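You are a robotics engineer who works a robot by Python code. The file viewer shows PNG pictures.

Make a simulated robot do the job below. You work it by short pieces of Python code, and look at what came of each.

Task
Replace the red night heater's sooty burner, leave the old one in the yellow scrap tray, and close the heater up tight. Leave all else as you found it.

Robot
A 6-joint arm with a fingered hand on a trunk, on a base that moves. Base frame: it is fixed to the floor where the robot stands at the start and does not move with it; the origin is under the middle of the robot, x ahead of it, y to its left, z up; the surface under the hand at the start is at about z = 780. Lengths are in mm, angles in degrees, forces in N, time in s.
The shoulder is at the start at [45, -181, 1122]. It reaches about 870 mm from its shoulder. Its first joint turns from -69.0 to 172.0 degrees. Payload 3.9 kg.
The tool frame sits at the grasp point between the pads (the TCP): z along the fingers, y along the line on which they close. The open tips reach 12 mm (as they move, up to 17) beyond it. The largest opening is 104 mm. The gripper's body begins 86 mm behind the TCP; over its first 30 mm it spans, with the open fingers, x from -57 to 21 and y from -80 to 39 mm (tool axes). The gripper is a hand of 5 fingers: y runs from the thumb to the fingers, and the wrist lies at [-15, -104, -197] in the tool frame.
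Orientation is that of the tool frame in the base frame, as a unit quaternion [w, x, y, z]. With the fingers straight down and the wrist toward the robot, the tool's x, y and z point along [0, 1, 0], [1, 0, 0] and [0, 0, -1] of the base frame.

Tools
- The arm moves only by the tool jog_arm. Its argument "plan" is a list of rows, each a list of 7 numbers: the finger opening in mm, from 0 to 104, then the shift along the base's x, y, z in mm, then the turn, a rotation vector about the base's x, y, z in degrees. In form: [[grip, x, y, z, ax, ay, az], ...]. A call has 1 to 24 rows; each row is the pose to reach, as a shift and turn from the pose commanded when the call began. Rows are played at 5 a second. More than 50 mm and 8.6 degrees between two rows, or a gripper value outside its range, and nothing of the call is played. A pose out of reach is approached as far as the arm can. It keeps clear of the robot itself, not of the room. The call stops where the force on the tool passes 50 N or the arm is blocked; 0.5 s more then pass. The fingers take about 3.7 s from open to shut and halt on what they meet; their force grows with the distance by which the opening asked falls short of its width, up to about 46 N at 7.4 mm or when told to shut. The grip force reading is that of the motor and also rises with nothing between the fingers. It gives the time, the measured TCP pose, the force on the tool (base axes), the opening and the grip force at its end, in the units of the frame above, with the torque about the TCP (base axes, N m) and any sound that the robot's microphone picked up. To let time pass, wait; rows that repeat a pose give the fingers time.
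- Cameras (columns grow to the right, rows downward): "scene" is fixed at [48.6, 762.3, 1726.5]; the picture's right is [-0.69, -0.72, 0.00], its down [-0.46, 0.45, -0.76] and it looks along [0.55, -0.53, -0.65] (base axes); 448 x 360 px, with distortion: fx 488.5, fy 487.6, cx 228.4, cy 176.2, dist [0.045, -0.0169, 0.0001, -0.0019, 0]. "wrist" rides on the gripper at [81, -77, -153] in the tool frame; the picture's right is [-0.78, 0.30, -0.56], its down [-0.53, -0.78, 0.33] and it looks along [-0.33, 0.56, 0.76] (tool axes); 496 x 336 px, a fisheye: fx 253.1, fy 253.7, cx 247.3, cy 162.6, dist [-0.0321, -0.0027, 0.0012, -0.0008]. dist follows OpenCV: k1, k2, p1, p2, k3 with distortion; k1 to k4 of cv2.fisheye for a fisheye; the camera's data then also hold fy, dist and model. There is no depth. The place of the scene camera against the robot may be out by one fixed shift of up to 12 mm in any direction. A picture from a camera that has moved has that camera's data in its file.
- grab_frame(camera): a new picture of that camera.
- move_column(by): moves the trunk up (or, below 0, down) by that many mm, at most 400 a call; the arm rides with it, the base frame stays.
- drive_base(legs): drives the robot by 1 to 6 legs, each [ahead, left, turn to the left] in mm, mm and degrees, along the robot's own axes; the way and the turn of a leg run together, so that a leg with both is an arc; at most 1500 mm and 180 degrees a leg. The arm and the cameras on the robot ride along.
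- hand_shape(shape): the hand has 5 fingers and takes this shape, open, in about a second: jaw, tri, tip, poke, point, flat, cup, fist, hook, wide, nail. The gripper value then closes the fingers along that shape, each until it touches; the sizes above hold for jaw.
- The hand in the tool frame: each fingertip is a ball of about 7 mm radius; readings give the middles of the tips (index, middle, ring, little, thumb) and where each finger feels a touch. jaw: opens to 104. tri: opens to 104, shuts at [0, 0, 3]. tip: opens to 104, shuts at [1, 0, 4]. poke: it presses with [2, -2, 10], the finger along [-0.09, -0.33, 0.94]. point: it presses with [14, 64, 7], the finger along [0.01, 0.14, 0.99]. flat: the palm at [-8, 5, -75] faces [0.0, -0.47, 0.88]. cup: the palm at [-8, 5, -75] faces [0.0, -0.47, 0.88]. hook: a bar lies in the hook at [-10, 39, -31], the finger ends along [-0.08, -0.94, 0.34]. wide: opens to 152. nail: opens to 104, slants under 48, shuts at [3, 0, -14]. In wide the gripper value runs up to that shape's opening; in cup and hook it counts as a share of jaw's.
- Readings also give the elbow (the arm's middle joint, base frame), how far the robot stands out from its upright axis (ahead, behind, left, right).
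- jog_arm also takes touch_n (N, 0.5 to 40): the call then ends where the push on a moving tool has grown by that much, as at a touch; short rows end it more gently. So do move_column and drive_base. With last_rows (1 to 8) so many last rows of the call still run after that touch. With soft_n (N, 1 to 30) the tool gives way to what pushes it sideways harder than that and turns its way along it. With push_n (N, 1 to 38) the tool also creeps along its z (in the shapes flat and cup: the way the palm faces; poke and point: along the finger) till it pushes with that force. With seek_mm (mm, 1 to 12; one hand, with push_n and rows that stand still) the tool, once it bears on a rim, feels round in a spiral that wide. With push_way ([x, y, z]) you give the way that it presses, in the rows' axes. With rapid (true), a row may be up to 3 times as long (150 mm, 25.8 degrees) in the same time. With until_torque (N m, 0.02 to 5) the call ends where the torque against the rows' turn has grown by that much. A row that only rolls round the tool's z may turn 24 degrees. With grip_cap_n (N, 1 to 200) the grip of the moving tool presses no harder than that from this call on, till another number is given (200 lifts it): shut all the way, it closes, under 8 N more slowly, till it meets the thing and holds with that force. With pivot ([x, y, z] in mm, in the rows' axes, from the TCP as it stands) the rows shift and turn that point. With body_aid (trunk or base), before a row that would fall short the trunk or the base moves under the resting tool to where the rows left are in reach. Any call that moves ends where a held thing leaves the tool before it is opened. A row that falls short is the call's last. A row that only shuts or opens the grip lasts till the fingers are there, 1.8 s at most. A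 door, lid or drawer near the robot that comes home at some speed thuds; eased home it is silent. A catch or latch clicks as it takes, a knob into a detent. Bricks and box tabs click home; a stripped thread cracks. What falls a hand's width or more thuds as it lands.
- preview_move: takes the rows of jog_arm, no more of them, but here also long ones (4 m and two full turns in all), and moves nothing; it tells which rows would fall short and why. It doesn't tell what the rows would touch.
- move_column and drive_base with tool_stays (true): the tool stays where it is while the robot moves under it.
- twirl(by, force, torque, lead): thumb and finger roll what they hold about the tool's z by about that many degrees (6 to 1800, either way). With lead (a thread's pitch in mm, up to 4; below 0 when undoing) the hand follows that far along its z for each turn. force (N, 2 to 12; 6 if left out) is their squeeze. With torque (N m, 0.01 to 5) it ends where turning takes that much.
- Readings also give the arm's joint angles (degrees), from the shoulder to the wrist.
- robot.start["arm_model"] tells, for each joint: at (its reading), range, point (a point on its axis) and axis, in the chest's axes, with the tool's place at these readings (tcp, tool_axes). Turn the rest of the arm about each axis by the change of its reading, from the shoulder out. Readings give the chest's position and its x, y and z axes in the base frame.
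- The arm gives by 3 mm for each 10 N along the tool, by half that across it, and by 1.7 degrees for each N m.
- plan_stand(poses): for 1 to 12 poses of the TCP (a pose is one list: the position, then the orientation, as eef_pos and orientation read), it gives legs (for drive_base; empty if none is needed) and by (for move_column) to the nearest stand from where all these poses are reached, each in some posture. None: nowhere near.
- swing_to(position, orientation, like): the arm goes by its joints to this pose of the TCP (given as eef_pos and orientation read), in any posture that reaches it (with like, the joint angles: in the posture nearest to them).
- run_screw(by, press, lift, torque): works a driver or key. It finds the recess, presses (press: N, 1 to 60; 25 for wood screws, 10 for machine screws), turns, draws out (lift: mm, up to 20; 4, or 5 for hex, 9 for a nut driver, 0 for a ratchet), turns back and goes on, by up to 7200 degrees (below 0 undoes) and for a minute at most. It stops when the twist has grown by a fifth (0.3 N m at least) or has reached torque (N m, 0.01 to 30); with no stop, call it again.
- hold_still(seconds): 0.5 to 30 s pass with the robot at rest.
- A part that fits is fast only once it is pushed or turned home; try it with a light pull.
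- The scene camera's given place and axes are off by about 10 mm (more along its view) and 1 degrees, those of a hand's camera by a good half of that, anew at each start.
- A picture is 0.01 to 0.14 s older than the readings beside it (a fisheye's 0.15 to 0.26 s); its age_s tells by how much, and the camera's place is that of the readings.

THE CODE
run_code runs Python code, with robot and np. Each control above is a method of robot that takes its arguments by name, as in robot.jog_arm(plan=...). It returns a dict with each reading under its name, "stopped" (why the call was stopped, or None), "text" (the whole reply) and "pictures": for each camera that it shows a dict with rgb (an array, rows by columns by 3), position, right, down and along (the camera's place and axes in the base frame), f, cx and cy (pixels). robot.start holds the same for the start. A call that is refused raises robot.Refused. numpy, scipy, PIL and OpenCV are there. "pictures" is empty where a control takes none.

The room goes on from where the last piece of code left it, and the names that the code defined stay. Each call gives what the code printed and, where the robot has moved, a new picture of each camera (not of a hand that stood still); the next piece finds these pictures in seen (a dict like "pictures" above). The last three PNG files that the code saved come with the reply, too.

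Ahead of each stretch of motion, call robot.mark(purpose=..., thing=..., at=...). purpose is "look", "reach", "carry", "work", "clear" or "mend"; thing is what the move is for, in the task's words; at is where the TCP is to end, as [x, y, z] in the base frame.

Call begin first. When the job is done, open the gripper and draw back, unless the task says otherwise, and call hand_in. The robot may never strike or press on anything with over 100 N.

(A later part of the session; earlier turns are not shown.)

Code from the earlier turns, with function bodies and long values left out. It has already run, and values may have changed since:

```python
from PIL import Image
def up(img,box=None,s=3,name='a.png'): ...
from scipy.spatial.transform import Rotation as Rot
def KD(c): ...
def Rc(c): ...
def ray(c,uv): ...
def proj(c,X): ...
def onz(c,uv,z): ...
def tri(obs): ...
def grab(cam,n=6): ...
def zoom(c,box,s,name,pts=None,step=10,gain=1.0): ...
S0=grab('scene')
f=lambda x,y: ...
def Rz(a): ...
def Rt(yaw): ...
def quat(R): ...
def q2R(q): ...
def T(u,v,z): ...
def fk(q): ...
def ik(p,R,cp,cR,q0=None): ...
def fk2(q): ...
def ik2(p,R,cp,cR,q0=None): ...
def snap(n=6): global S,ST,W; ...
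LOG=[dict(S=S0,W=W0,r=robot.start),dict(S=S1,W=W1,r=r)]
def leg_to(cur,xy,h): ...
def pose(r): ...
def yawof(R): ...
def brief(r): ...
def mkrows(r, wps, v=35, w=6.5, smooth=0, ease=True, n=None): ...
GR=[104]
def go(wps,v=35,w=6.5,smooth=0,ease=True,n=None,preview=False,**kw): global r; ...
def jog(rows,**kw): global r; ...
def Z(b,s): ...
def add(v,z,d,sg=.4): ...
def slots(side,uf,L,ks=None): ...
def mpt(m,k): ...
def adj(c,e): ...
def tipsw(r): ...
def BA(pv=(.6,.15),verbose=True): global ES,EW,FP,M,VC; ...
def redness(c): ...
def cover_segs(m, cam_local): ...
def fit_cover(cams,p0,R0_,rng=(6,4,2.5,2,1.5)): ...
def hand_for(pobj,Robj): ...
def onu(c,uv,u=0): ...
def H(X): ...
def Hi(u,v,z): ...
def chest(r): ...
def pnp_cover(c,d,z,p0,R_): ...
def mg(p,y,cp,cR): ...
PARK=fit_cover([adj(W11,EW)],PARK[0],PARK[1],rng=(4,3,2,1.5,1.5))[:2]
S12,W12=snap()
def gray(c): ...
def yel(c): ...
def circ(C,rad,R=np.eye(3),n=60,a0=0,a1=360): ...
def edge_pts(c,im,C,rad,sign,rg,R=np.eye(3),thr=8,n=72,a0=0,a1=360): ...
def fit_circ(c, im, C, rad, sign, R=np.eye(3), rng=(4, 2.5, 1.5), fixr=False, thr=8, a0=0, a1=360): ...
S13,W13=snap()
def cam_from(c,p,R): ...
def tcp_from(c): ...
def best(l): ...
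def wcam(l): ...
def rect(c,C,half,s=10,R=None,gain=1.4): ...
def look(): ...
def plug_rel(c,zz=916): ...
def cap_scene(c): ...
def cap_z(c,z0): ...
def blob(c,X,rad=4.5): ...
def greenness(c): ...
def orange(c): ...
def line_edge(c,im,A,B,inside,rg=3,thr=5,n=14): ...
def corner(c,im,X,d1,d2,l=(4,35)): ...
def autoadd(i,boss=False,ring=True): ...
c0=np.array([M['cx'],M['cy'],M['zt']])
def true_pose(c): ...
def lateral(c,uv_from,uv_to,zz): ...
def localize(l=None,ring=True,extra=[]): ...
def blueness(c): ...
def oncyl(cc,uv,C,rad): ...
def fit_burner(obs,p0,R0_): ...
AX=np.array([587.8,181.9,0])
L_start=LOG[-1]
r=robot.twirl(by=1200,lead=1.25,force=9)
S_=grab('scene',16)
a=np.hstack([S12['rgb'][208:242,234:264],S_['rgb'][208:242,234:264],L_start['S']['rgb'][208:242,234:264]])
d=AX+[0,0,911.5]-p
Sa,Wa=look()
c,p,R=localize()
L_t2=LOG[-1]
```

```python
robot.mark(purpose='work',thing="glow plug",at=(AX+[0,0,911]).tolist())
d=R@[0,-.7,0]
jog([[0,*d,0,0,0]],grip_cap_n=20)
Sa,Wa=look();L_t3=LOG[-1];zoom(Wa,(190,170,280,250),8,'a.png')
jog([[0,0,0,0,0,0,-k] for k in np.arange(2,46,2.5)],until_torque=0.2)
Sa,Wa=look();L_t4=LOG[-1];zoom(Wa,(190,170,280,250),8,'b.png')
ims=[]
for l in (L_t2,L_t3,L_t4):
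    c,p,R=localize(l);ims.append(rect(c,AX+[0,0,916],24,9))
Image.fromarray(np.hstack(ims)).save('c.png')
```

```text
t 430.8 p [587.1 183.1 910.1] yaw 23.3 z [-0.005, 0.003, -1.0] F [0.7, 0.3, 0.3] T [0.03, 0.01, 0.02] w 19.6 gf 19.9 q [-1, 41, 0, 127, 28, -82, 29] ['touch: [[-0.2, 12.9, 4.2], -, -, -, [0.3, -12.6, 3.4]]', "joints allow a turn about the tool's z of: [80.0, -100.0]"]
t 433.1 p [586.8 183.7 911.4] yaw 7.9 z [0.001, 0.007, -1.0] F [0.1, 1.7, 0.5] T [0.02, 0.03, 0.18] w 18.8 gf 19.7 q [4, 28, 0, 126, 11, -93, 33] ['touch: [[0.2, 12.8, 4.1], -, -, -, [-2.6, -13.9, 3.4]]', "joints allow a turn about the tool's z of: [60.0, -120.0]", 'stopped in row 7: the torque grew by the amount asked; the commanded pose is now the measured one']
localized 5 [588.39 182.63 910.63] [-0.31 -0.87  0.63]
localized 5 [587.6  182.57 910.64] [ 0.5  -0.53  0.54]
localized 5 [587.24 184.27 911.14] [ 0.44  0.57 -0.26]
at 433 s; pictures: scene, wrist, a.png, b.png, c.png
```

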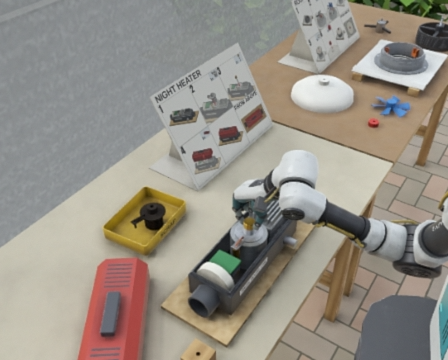

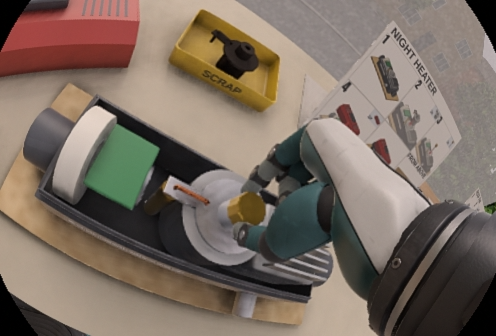

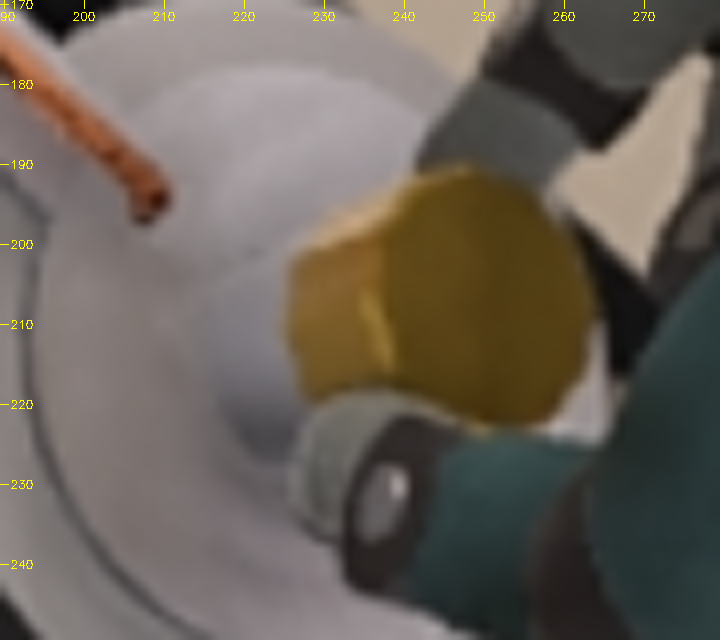

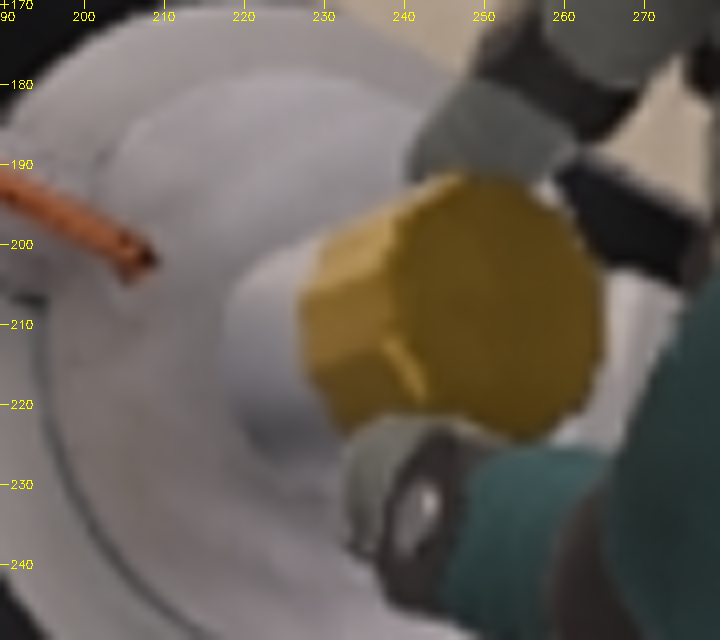

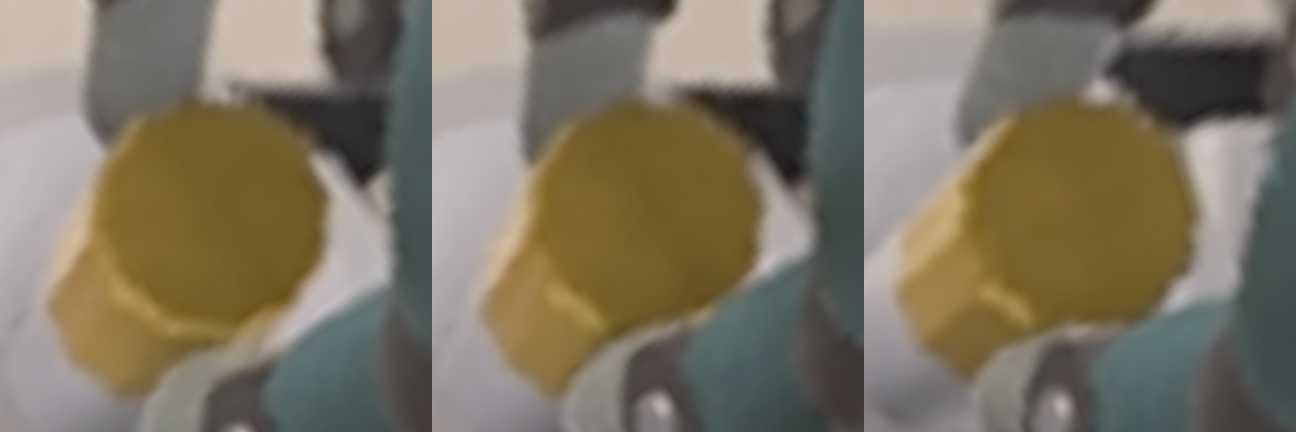

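```python
p,R=pose(r)
robot.mark(purpose='clear',thing="glow plug",at=(p+[0,0,40]).tolist())
jog([[40,0,0,0,0,0,2],[46,0,0,6,0,0,4],[52,0,0,22,0,0,6],[58,3,4,42,0,0,8]])
Sa,Wa=look();c,p,R=localize();L_done=LOG[-1]
zoom(Wa,(130,150,280,290),7,'a.png',pts=proj(c,np.r_[circ(AX+[0,0,916],13.2,n=24),circ(AX+[0,0,882],34,n=36)]))
PARK=fit_cover([wcam(LOG[12])],PARK[0],PARK[1],rng=(2.5,2,1.5,1.5))[:2]
ypk=Rot.from_matrix(PARK[1]).as_euler('ZYX',degrees=True)[0];hp=PARK[0]+Rz(ypk)@[-1,1.5,0]
robot.mark(purpose='reach',thing="red night heater's cover",at=(hp+[0,0,13]).tolist())
r=robot.hand_shape(shape='jaw');GR[0]=104
wp=[(np.array([660,380,955.]),Rt(35),70),(hp+[0,-10,70],Rt(ypk),48),(hp+[0,0,28],Rt(ypk),42)]
go(wp+[(hp+[0,0,10],Rt(ypk),42)],v=34,smooth=.9,preview=True)
```

```text
t 434.4 p [587.7 188.5 954.5] yaw 15.5 z [-0.001, 0.006, -1.0] F [-0.4, 0.0, -0.9] T [-0.03, -0.02, 0.0] w 56.6 gf 0.1 q [7, 36, 0, 130, 23, -95, 33] ["joints allow a turn about the tool's z of: [60.0, -100.0]"]
localized 5 [588.02 188.24 953.82] [ 0.32 -0.26 -0.68]
cover [637.39 536.61 854.73] ypr [48.62  0.15 -0.01] n 264 med 0.1
15 every row is in reach
fingertips at the last pose, as now bent (base frame): [[669.0, 581.0, 861.0], [683.0, 572.0, 861.0], [693.0, 557.0, 863.0], [705.0, 546.0, 881.0], [598.0, 492.0, 863.0]]
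at 435 s; pictures: scene, wrist, a.png
```

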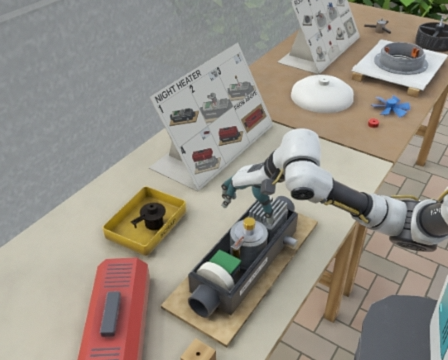

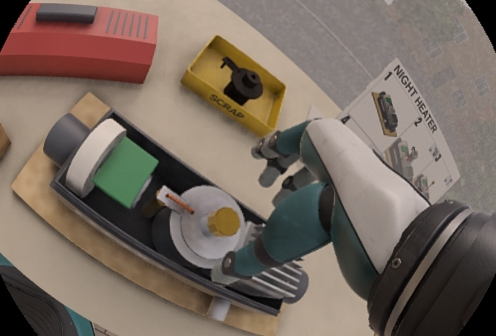

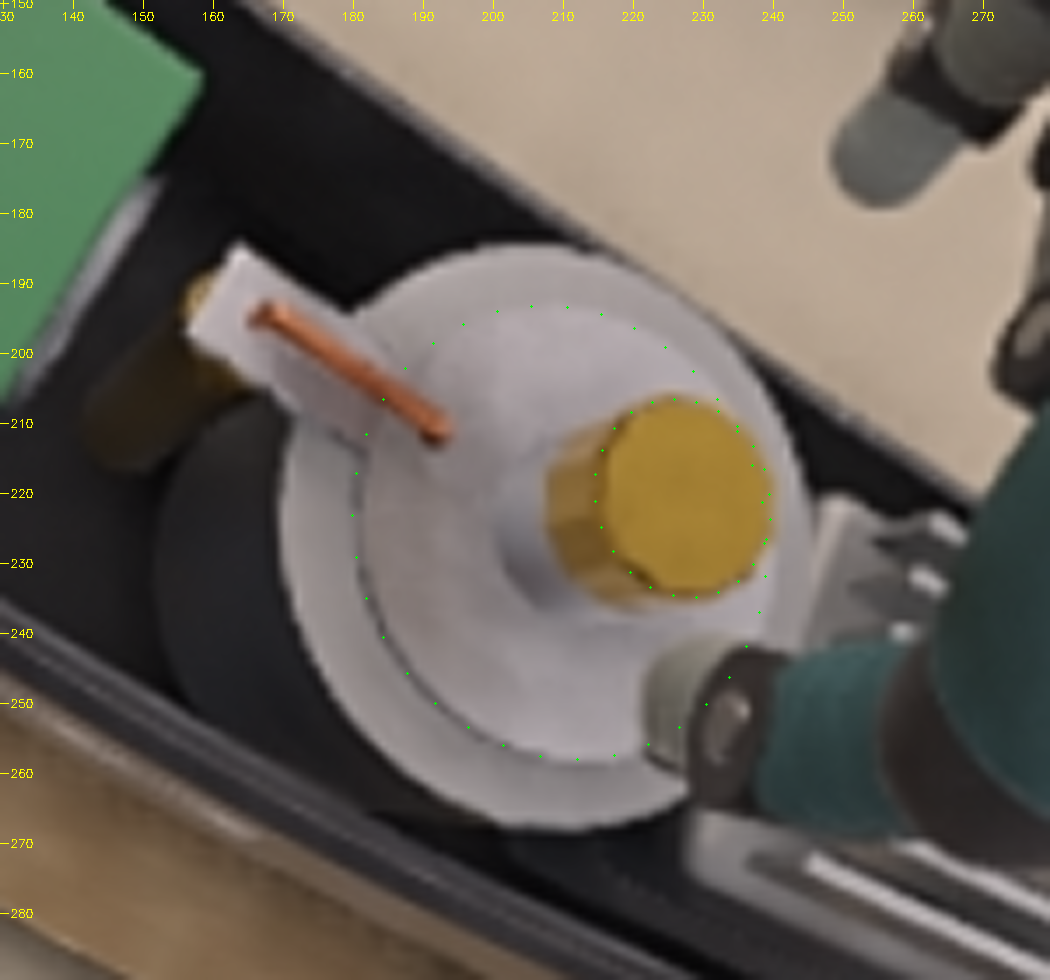

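```python
go(wp,v=34,smooth=.9)
Sa,Wa=look();p,R=pose(r)
pc,Rcv,D=fit_cover([Wa],PARK[0],PARK[1],rng=(3.5,2.5,2,1.5,1.5));print(R.T@(pc-p))
zoom(Wa,(0,50,370,336),3,'a.png',pts=D[0][3])
```

```text
t 439.8 p [637.1 534.3 884.5] yaw 48.7 z [-0.001, -0.002, -1.0] F [-0.1, -0.4, 0.2] T [-0.01, 0.02, 0.02] w 41.4 gf 0.0 q [42, -16, 0, 70, -4, -75, -13] ["joints allow a turn about the tool's z of: [0.0, -60.0]"]
cover [636.37 535.6  853.88] ypr [48.51 -3.49 -0.84] n 232 med 0.18
[ 1.43  0.55 30.61]
at 440 s; pictures: scene, wrist, a.png
```

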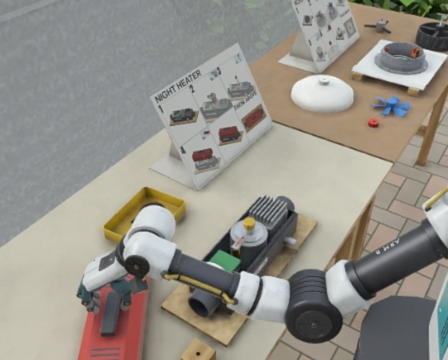

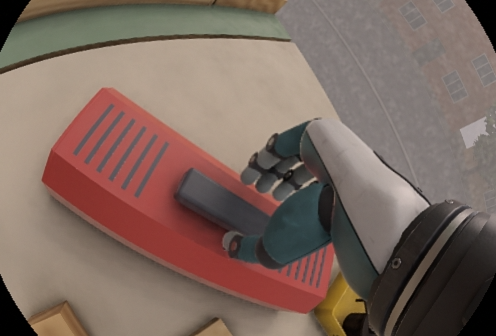

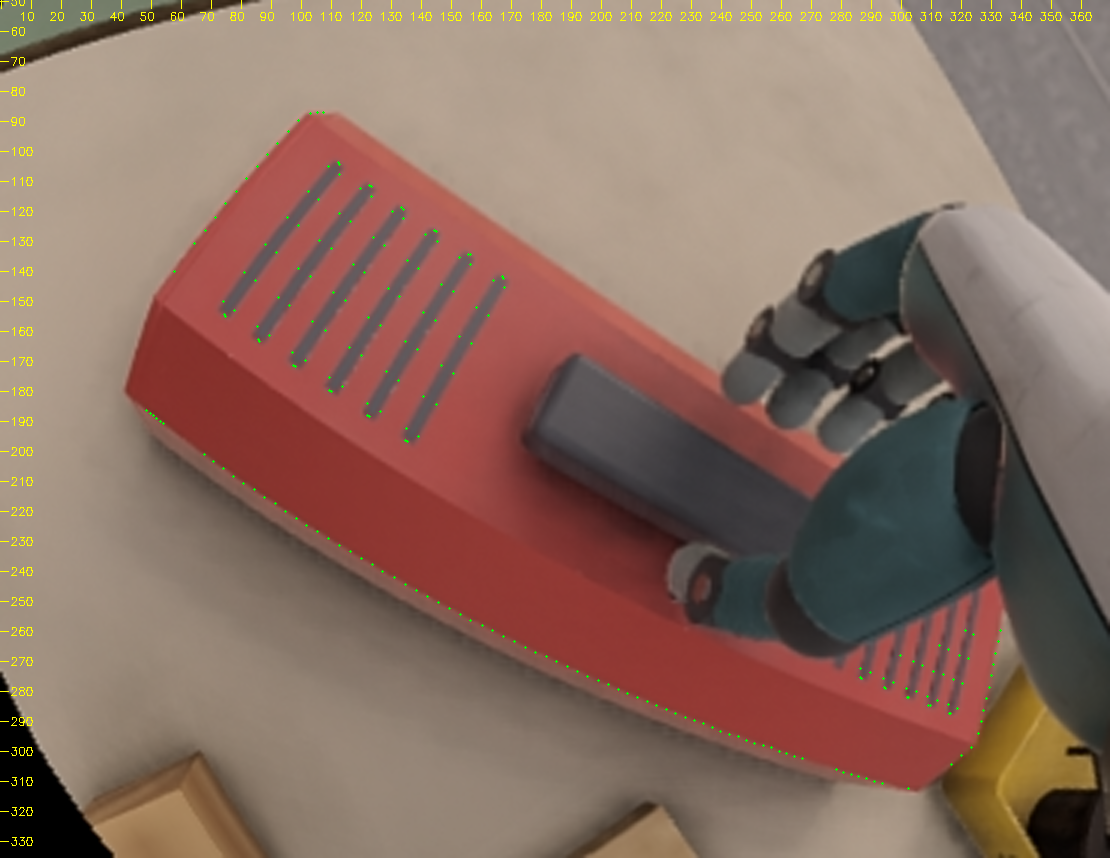

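```python
_cs=cover_segs
def cover_segs(m,cl):
    S_=_cs(m,cl)
    if np.linalg.norm(cl)<600:
        zs=m['zs']-m['zt']
        S_=[s for s in S_ if min(s[0][2],s[1][2])>zs-.5 and not(s[0][0]<-m['wb']+.1 and s[1][0]<-m['wb']+.1)]
        S_.append((np.array([-m['wb'],-140,zs]),np.array([-m['wb'],140,zs]),np.array([.7,0,.7]),50,'o'))
    return S_
pc,Rcv,D=fit_cover([Wa],PARK[0],PARK[1],rng=(3.5,2.5,2,1.5,1.5));e=R.T@(pc-p);print(e)
print('home:');HOME=[fit_cover([localize(LOG[i],ring=False)[0]],c0,Rz(12.5),rng=(2.5,2,1.5,1.5))[:2] for i in range(2,8)]
CHS=fit_cover([adj(S0,ES)],c0,Rz(12.5),rng=(2,1.5,1.5))[:2]
d=R@(e-[-1.5,.8,13.2]);print(d)
jog([[42,*(d*k),0,0,0] for k in (.2,.5,.75,.92,1)],touch_n=3)
jog([[0,0,0,0,0,0,0]],grip_cap_n=36)
Sa,Wa=look();p,R=pose(r);pc,Rcv,D=fit_cover([Wa],pc,Rcv,rng=(6,4,2.5,2,1.5,1.5));print(R.T@(pc-p))
```

```text
cover [635.98 534.79 854.49] ypr [48.5   0.12 -0.11] n 256 med 0.17
[ 1.19 -0.32 30.01]
home:
localized 1 [ 597.    192.49 1061.51] [0.   0.09 0.01]
cover [585.72 189.97 929.83] ypr [12.46 -0.1   0.26] n 292 med 0.21
localized 2 [ 586.81  190.21 1013.13] [ 0.51 -0.39  0.03]
cover [584.88 191.78 930.92] ypr [12.41 -0.22  0.13] n 258 med 0.22
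localized 2 [ 585.27  180.96 1013.86] [ 0.17  0.06 -0.04]
cover [585.3  190.79 929.9 ] ypr [12.42 -0.39  0.06] n 247 med 0.18
localized 1 [591.16 192.83 952.76] [-0.14 -0.17 -0.04]
cover [586.22 190.54 929.82] ypr [12.45  0.    0.14] n 264 med 0.23
localized 1 [590.45 192.19 940.9 ] [-0.05  0.09  0.  ]
cover [585.95 190.68 929.02] ypr [12.44 -0.01  0.03] n 257 med 0.2
localized 2 [584.18 190.84 940.9 ] [-0.12 -0.26 -0.1 ]
cover [586.34 190.94 929.51] ypr [12.52 -0.02  0.14] n 248 med 0.2
cover [589.06 188.37 926.6 ] ypr [12.53  0.46  0.03] n 191 med 0.05
[ -2.77   0.9  -16.81]
t 441.2 p [636.1 536.8 866.6] yaw 48.7 z [-0.001, -0.002, -1.0] F [0.1, -1.0, 0.4] T [0.03, -0.02, 0.02] w 41.4 gf 0.0 q [41, -16, 0, 69, -5, -72, -13] ["joints allow a turn about the tool's z of: [0.0, -60.0]"]
t 442.9 p [636.2 537.1 867.1] yaw 48.9 z [-0.002, 0.005, -1.0] F [0.2, 0.0, 1.9] T [0.02, -0.04, 0.12] w 15.6 gf 35.7 q [41, -16, 0, 69, -4, -72, -14] ['mean force: [-0.17, 0.29, 0.58]', 'touch: [[5.3, 12.3, 3.6], [-10.6, 11.9, 3.7], [-27.1, 11.7, -0.6], -, [0.2, -14.9, 3.3]]', "joints allow a turn about the tool's z of: [0.0, -60.0]"]
cover [637.16 534.94 854.29] ypr [47.38 -0.07  0.18] n 256 med 0.19
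[-2.21 -1.03 12.79]
at 443 s; pictures: scene, wrist
```

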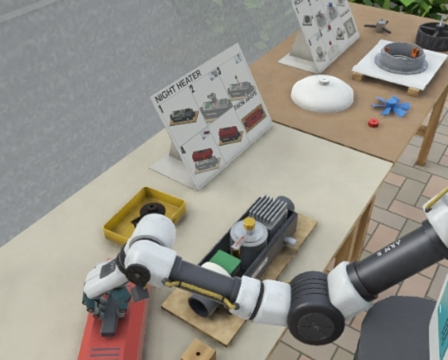

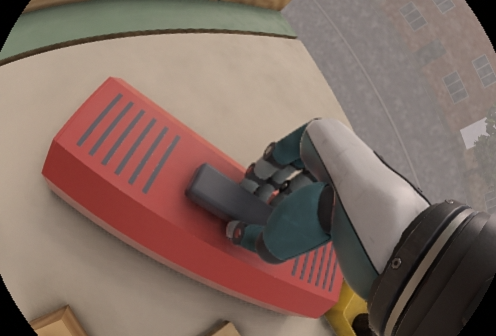

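```python
H0=np.array([586.0,190.7,929.5]);YH=12.46
Rrel=R.T@Rcv;prel=R.T@(pc-p)
robot.mark(purpose='carry',thing="red night heater's cover",at=(H0+[0,0,12]).tolist())
jog([[0,0,0,4,0,0,0],[0,0,0,15,0,0,0],[0,1,-2,35,0,0,0],[0,3,-6,60,0,0,0],[0,6,-12,80,0,0,-1]])
def cover_now(loc=False,rng=(6,4,2.5,2,1.5,1.5)):
    global Sa,Wa,p,R,pc,Rcv,Rrel,prel,D,c
    Sa,Wa=look();p,R=pose(r);c=Wa
    if loc:c,p,R=localize(ring=False)
    pc,Rcv,D=fit_cover([c],p+R@prel,R@Rrel,rng=rng)
    if len(D[0][3])>215:Rrel=R.T@Rcv;prel=R.T@(pc-p)
    else:print('POOR FIT')
    print('in hand',R.T@(pc-p))
cover_now()
wp=[(*hand_for(T(750,320,990),Rz(42)),0),(*hand_for(T(735,110,1018),Rz(17)),0),(*hand_for(H0+[0,0,86],Rz(YH)),0)]
go(wp,v=30,smooth=1.2,preview=True)
```

```text
t 444.3 p [642.7 525.6 946.7] yaw 47.8 z [-0.001, 0.003, -1.0] F [0.3, -0.6, -2.5] T [0.01, 0.03, 0.0] w 14.5 gf 35.4 q [46, -16, 0, 76, -4, -84, -12] ['touch: [[4.8, 13.1, 5.1], [-11.2, 12.3, 4.2], [-27.1, 10.0, 0.3], -, [1.7, -15.3, 2.9]]', "joints allow a turn about the tool's z of: [0.0, -70.0]"]
cover [642.98 523.66 933.56] ypr [42.22  0.4  -0.79] n 267 med 0.17
in hand [-1.54 -1.27 13.13]
17 every row is in reach
fingertips at the last pose, as now bent (base frame): [[599.0, 202.0, 1023.0], [603.0, 186.0, 1024.0], [607.0, 170.0, 1028.0], [609.0, 154.0, 1040.0], [565.0, 188.0, 1025.0]]
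at 444 s; pictures: scene, wrist
```

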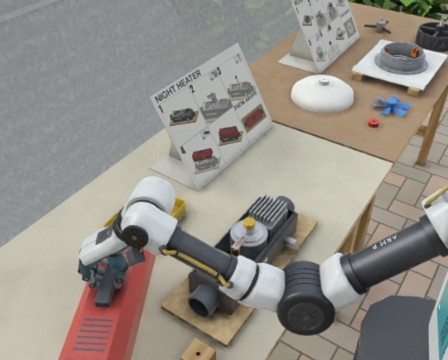

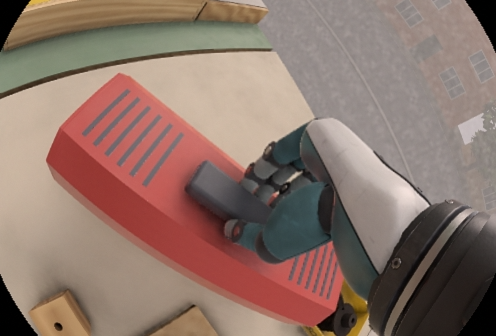

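```python
wp[-1]=(wp[-1][0],Rz(-2)@wp[-1][1],0)
go(wp,v=30,smooth=1.2)
def cover_now(loc=False):
    global Sa,Wa,p,R,pc,Rcv,Rrel,prel,D,c
    import io,contextlib
    Sa,Wa=look();p,R=pose(r);c=Wa
    if loc:c,p,R=localize(ring=False)
    with contextlib.redirect_stdout(io.StringIO()):
        o=max([fit_cover([c],p+R@prel,Rz(a)@R@Rrel,rng=(3.5,2.5,2,1.5,1.2)) for a in (-3,-1.5,0,1.5,3,4.5)],key=lambda o:len(o[2][0][3]))
    pc,Rcv,D=fit_cover([c],o[0],o[1],rng=(2,1.5,1.5))
    if len(D[0][3])>215:Rrel=R.T@Rcv;prel=R.T@(pc-p)
    else:print('POOR FIT')
    print('in hand',R.T@(pc-p),'rim offset',Rz(-YH)@(pc+Rcv@[0,0,-76]-H0+[0,0,76]))
    ps,Rs_,_=fit_cover([Sa],pc+CHS[0]-H0,Rcv,rng=(2.5,2,1.5,1.2));print('scene rim offset',Rz(-YH)@(ps+Rs_@[0,0,-76]-CHS[0]-CHS[1]@[0,0,-76]))
cover_now(True)
zoom(Sa,(160,130,330,350),5,'a.png');zoom(L_done['W'],(30,95,130,215),8,'b.png',gain=1.8)
```

```text
t 448.9 p [ 583.6  191.  1027.3] yaw 16.3 z [0.009, 0.016, -1.0] F [0.3, -0.9, -2.5] T [0.01, -0.02, 0.0] w 14.5 gf 36.1 q [15, 44, 0, 135, 34, -104, 40] ['touch: [[5.4, 13.2, 5.4], [-11.5, 12.0, 3.5], [-27.6, 11.3, -0.4], -, [-0.8, -14.9, 3.5]]', "joints allow a turn about the tool's z of: [10.0, -10.0]"]
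localized 2 [ 583.9   190.99 1027.38] [ 0.3  -0.01  0.08]
cover [ 583.6   188.2  1014.21] ypr [14.   -0.09 -0.02] n 259 med 0.22
in hand [-2.76 -1.25 13.12] rim offset [-2.76 -1.95 84.71]
cover [ 587.48  184.53 1012.12] ypr [14.08  0.14  0.07] n 159 med 0.12
scene rim offset [-1.95 -3.36 85.51]
at 449 s; pictures: scene, wrist, a.png, b.png
```

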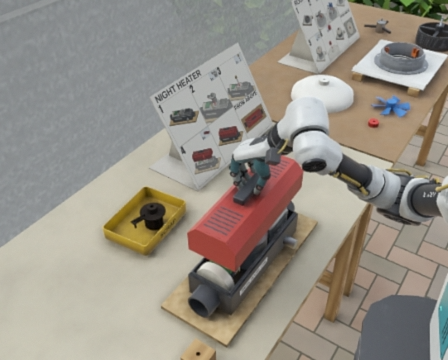

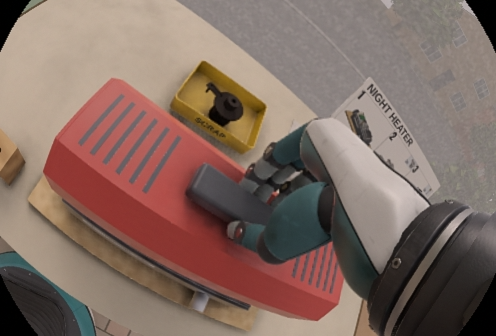

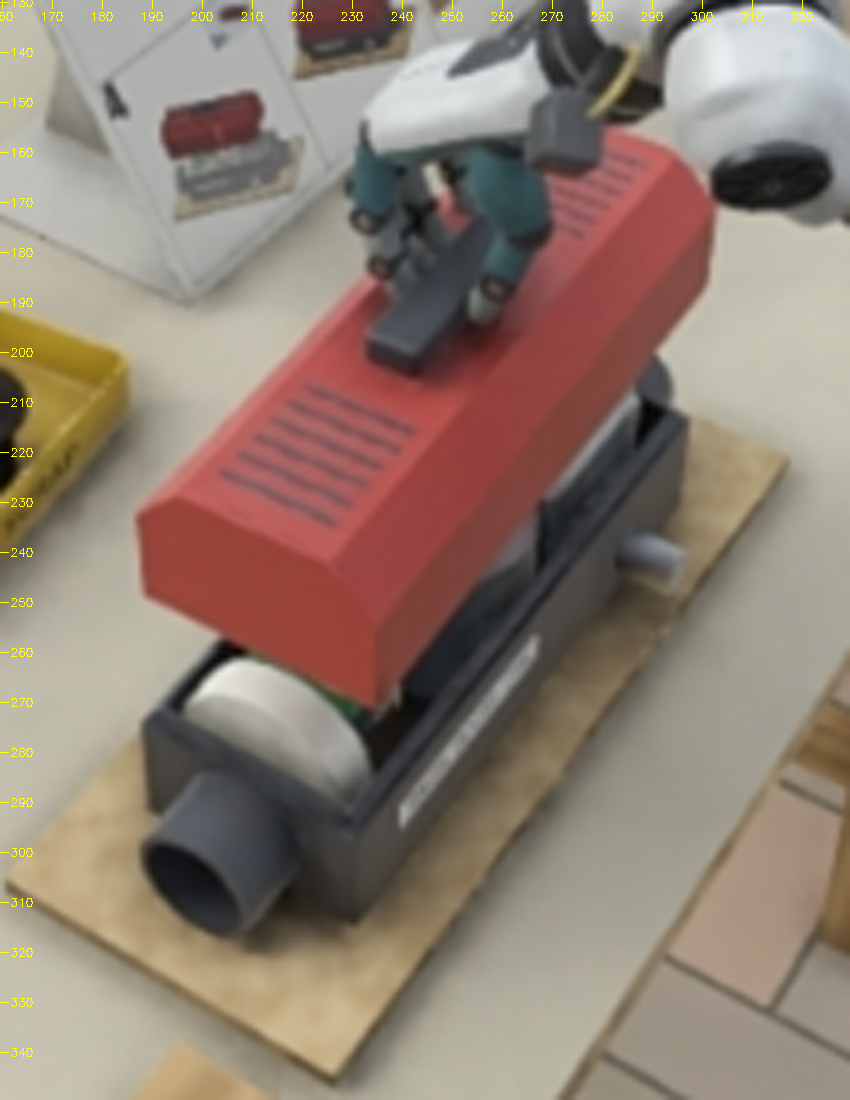

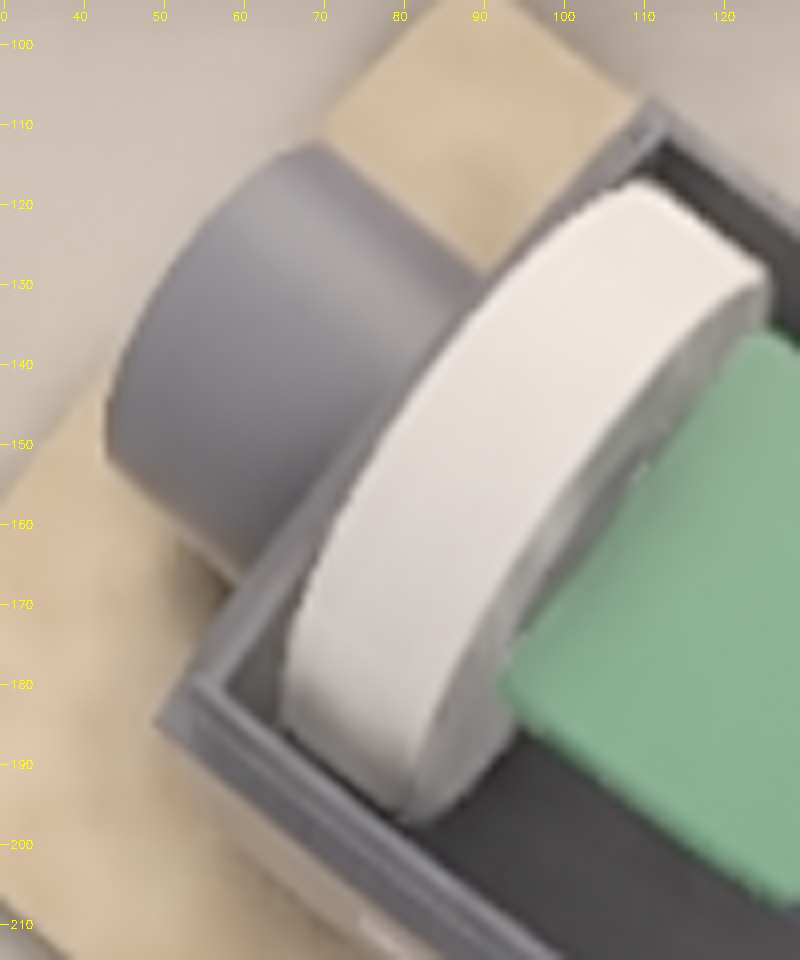

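```python
def align_rows(dzs,ss,extra=np.zeros(2),dy=0):
    rv=Rot.from_matrix(Rz(YH+dy)@Rcv.T).as_rotvec(degrees=True);d=(H0-pc)[:2]+extra;print('corr',d,rv)
    return [[0,*(d*s),-k,*(rv*s)] for k,s in zip(dzs,list(ss)+[1]*30)],(pc-p).tolist()
rows,piv=align_rows((3,10,20,31,42,52,60,65,68),(.3,.7),np.array([-.3,.5]),-.2)
jog(rows,pivot=piv,touch_n=6)
cover_now(True)
```

```text
corr [2.1 3. ] [-0.    0.09 -1.74]
t 452.2 p [585.2 195.4 957.8] yaw 14.2 z [0.011, 0.014, -1.0] F [-0.4, 0.5, -3.2] T [-0.01, 0.0, 0.01] w 14.4 gf 35.3 q [8, 32, 0, 131, 19, -98, 32] ['touch: [[5.6, 11.8, 4.5], [-11.1, 12.1, 3.3], [-28.1, 10.8, -0.8], -, [-1.3, -15.8, 3.0]]', "joints allow a turn about the tool's z of: [50.0, -110.0]"]
localized 1 [585.52 195.8  957.9 ] [0.32 0.4  0.1 ]
cover [584.92 193.07 944.59] ypr [12.37 -0.41  0.28] n 257 med 0.21
in hand [-2.65 -1.45 13.25] rim offset [ 0.    2.92 15.09]
cover [587.89 191.38 943.6 ] ypr [12.34 -0.15  0.  ] n 139 med 0.04
scene rim offset [ 0.32  3.15 17.  ]
at 452 s; pictures: scene, wrist
```

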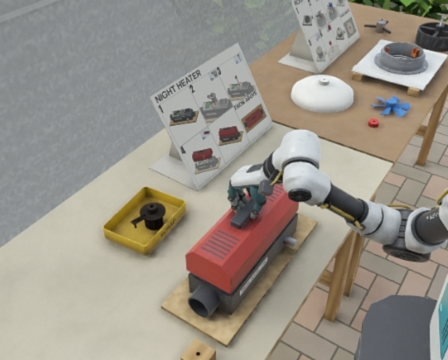

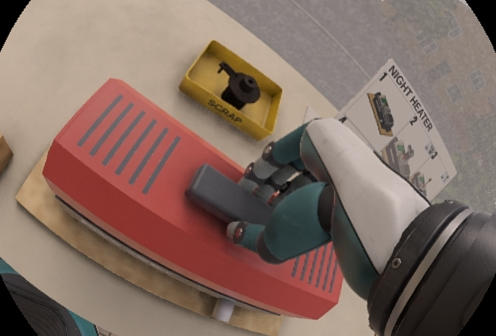

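```python
rows,piv=align_rows((.5,1.5,3,4.5,6,7.5,9,10.5,12,13.5,15,16.5,18),(.6,1))
jog(rows,pivot=piv,touch_n=7)
cover_now(True)
```

```text
corr [ 1.08 -2.37] [-0.36  0.34  0.09]
t 455.1 p [587.4 192.5 942.4] yaw 14.2 z [0.006, 0.011, -1.0] F [-0.2, 1.8, 2.3] T [0.01, 0.03, -0.03] w 14.1 gf 36.0 q [7, 32, 0, 129, 19, -95, 32] ['touch: [[5.9, 12.0, 3.9], [-11.0, 12.7, 4.1], [-27.7, 11.4, 0.8], -, [-0.5, -16.7, 2.6]]', "joints allow a turn about the tool's z of: [60.0, -110.0]"]
localized 1 [587.26 192.71 942.4 ] [-0.14  0.21 -0.  ]
cover [586.48 190.04 929.24] ypr [12.38 -0.    0.24] n 258 med 0.22
in hand [-2.53 -1.52 13.13] rim offset [ 0.33 -0.44 -0.26]
cover [589.16 188.27 928.32] ypr [12.42  0.51 -0.11] n 138 med 0.06
scene rim offset [ 0.01 -0.31  1.72]
at 455 s; pictures: scene, wrist
```

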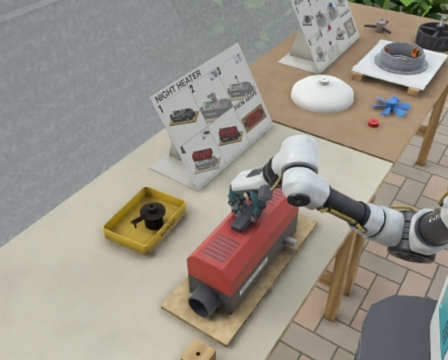

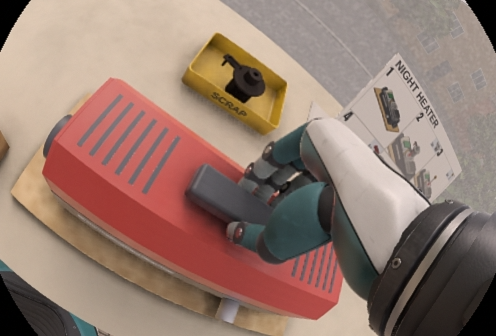

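```python
robot.mark(purpose='work',thing="red night heater's cover",at=(p+[0,0,-2]).tolist())
jog([[0,0,0,-k,0,0,0] for k in (1.5,3,4.5,6,7.5,9,10)],touch_n=28,grip_cap_n=46)
cover_now(True)
```

```text
t 456.8 p [586.5 193.6 940.3] yaw 14.2 z [0.01, 0.013, -1.0] F [-2.4, 0.1, 14.9] T [-0.03, 0.15, -0.02] w 14.0 gf 46.3 q [6, 32, 0, 129, 18, -94, 31] ['touch: [[7.4, 11.9, 3.8], [-12.1, 11.4, 3.7], [-27.7, 11.0, -0.2], -, [-0.7, -15.0, 3.5]]', "joints allow a turn about the tool's z of: [60.0, -110.0]", 'heard: snap']
localized 1 [586.74 193.61 940.34] [0.24 0.01 0.04]
cover [585.59 191.06 927.96] ypr [12.52  0.    0.18] n 258 med 0.2
in hand [-2.3  -1.9  12.33] rim offset [-0.33  0.69 -1.54]
cover [588.7  188.7  927.39] ypr [12.36  0.51 -0.3 ] n 137 med 0.05
scene rim offset [-0.34 -0.04  0.79]
at 457 s; pictures: scene, wrist
```

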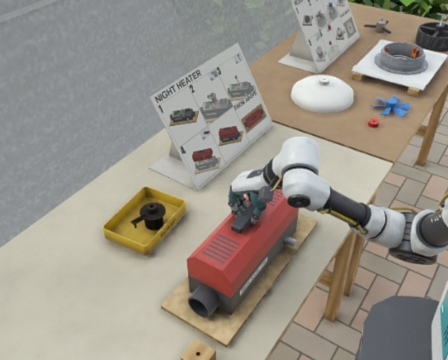

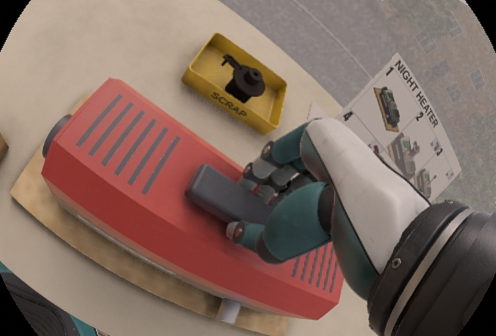

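```python
jog([[0,0,0,k,0,0,0] for k in (2,4,6)])
fz=r['force'][2]
if fz>-5: jog([[0,0,0,k,0,0,0] for k in np.arange(.8,7.3,.8)],touch_n=float(max(2,fz+5.5)))
cover_now(True)
```

```text
t 457.5 p [586.6 193.5 940.7] yaw 14.4 z [0.007, 0.012, -1.0] F [-2.5, 3.3, 7.5] T [0.02, 0.08, 0.02] w 14.0 gf 46.1 q [6, 33, 0, 129, 19, -95, 32] ['touch: [[6.5, 11.7, 3.7], [-13.1, 12.2, 4.2], [-27.7, 10.2, -0.1], -, [-0.5, -16.2, 2.8]]', "joints allow a turn about the tool's z of: [60.0, -110.0]"]
t 459.6 p [587.6 192.9 942.7] yaw 14.2 z [-0.003, 0.01, -1.0] F [-2.5, 0.6, -8.5] T [0.05, 0.04, -0.07] w 12.9 gf 45.6 q [7, 32, 0, 129, 19, -96, 32] ['touch: [[7.2, 12.4, 3.4], [-9.2, 10.3, 4.3], [-26.0, 11.7, 0.2], -, [0.2, -15.5, 3.2]]', "joints allow a turn about the tool's z of: [60.0, -110.0]"]
localized 1 [587.68 192.82 942.7 ] [ 0.08 -0.08  0.  ]
cover [586.35 190.8  929.45] ypr [12.5   0.16  0.1 ] n 256 med 0.21
in hand [-1.76 -1.78 13.24] rim offset [ 0.15  0.15 -0.05]
cover [588.69 188.72 927.43] ypr [12.37  0.5  -0.3 ] n 138 med 0.05
scene rim offset [-0.34 -0.02  0.83]
at 460 s; pictures: scene, wrist
```

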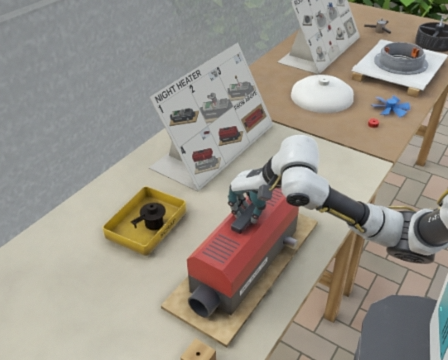

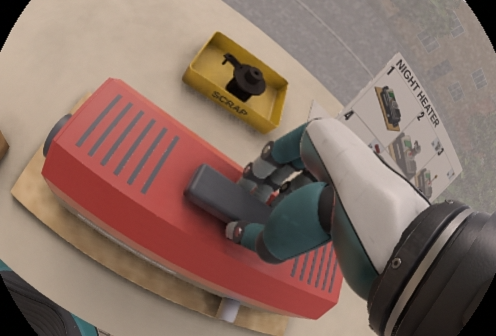

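```python
rows=[[0,0,0,-3,0,0,0],[42,0,0,-3,0,0,0],[48,0,0,6,0,0,0],[54,2,-2,26,0,0,0],[60,12,-12,50,0,0,0],[66,34,-32,70,0,0,0],[72,62,-56,82,0,0,0],[78,86,-78,87,0,0,0],[82,98,-90,88,0,0,0]]
pv=robot.preview_move(plan=rows)['text'];print(pv)
if pv.startswith('every'):
    robot.mark(purpose='clear',thing="red night heater's cover",at=(p+[98,-90,88]).tolist())
    jog(rows)
    Sa,Wa=look();c,p,R=localize(ring=False)
    fit_cover([c],H0,Rz(YH),rng=(2.5,2,1.5,1.5));fit_cover([Sa],*CHS,rng=(2,1.5,1.5));print(CHS[0])
    up(np.hstack([S0['rgb'][165:360,95:330],Sa['rgb'][165:360,95:330]]),None,3.4,'a.png')
    g=Sa['rgb']*S0['rgb'].mean()/Sa['rgb'].mean();up(np.abs(g-S0['rgb'])*4,None,2.5,'b.png')
    up(Wa['rgb'],None,2.5,'c.png')
```

```text
every row is in reach
fingertips at the last pose, as now bent (base frame): [[699.0, 113.0, 1029.0], [704.0, 97.0, 1029.0], [707.0, 79.0, 1033.0], [708.0, 64.0, 1045.0], [667.0, 98.0, 1030.0]]
t 462.3 p [ 684.4  104.3 1032.9] yaw 14.4 z [0.003, 0.01, -1.0] F [0.1, 0.1, 0.2] T [0.0, -0.04, 0.02] w 80.8 gf 0.0 q [14, 66, 0, 114, 51, -80, 37] ["joints allow a turn about the tool's z of: [40.0, -80.0]"]
localized 0 [ 684.4  104.3 1032.9] [ 0. -0.  0.]
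cover [638.52 133.36 917.31] ypr [-14.15   1.43  19.96] n 25 med 0.38
cover [589.11 188.31 926.48] ypr [12.48  0.44  0.05] n 191 med 0.06
[589.06 188.37 926.6 ]
at 462 s; pictures: scene, wrist, a.png, b.png, c.png
```

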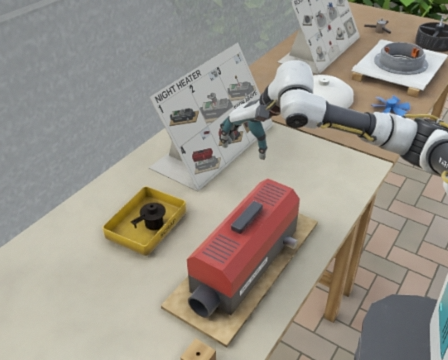

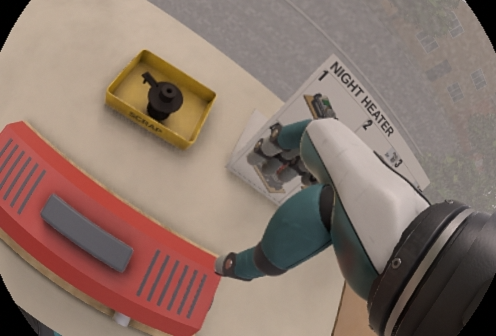

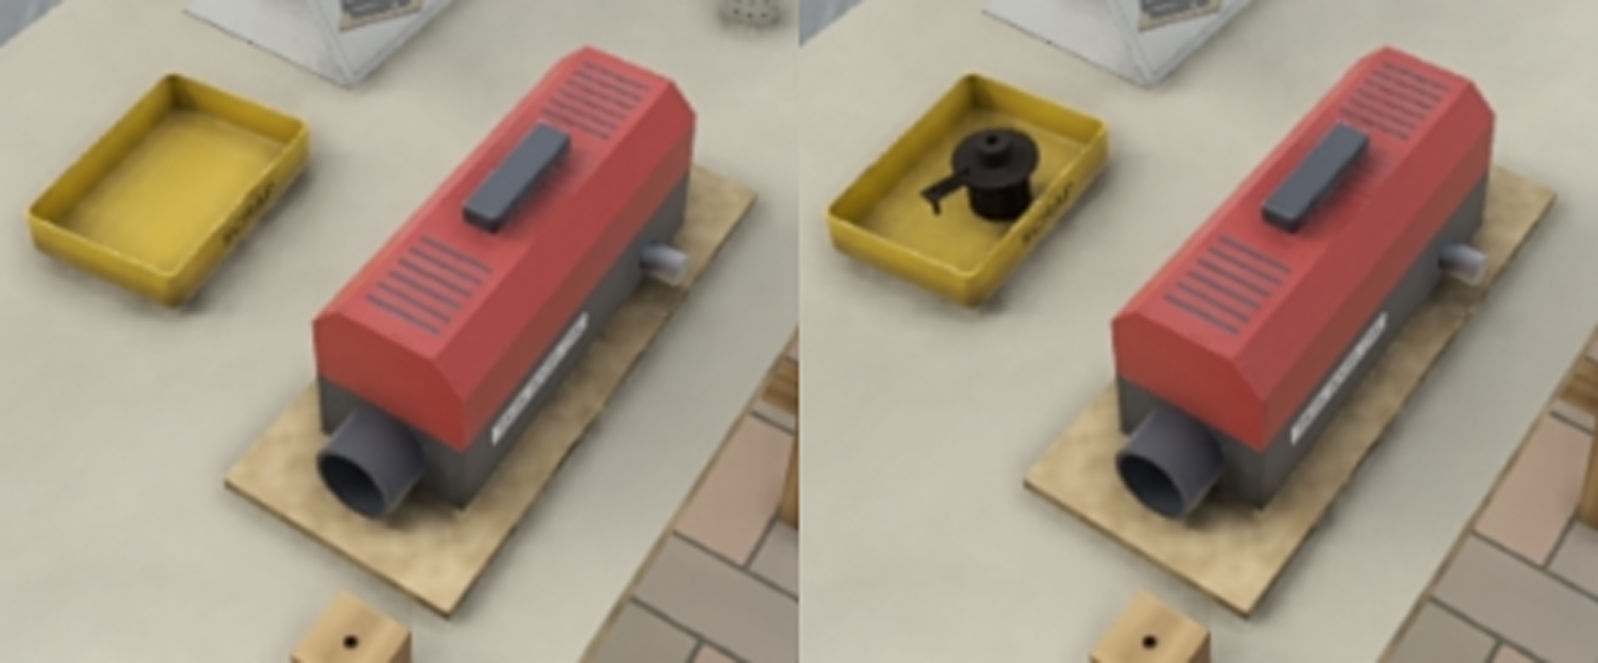

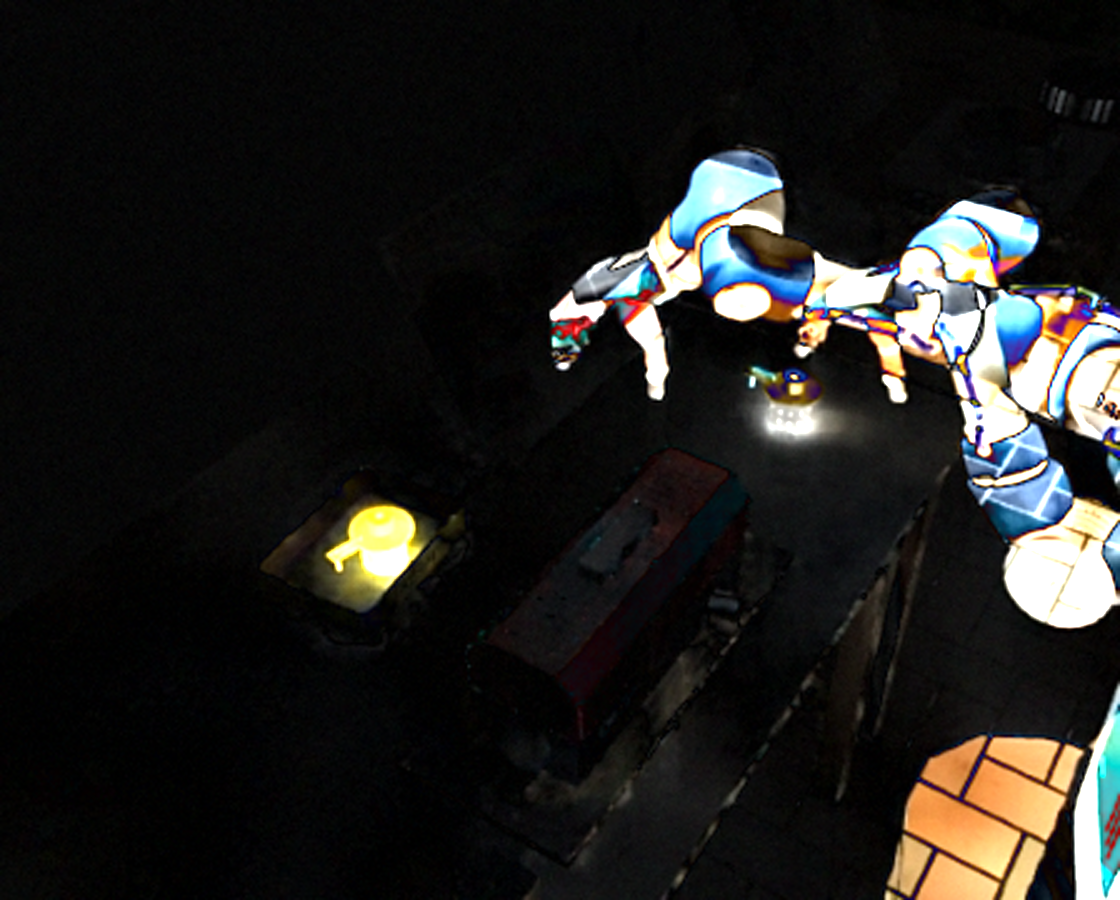

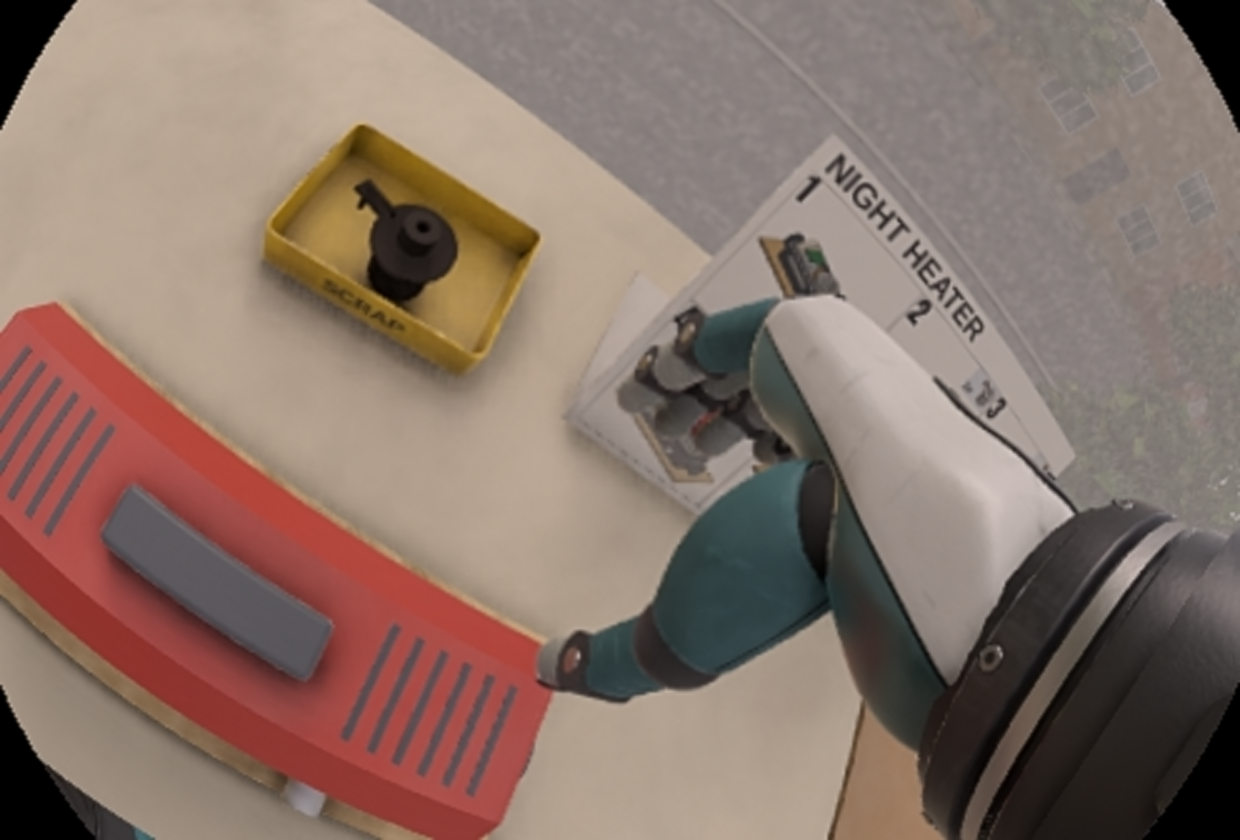

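Request:
hand_in()

```text
Handed in.
```

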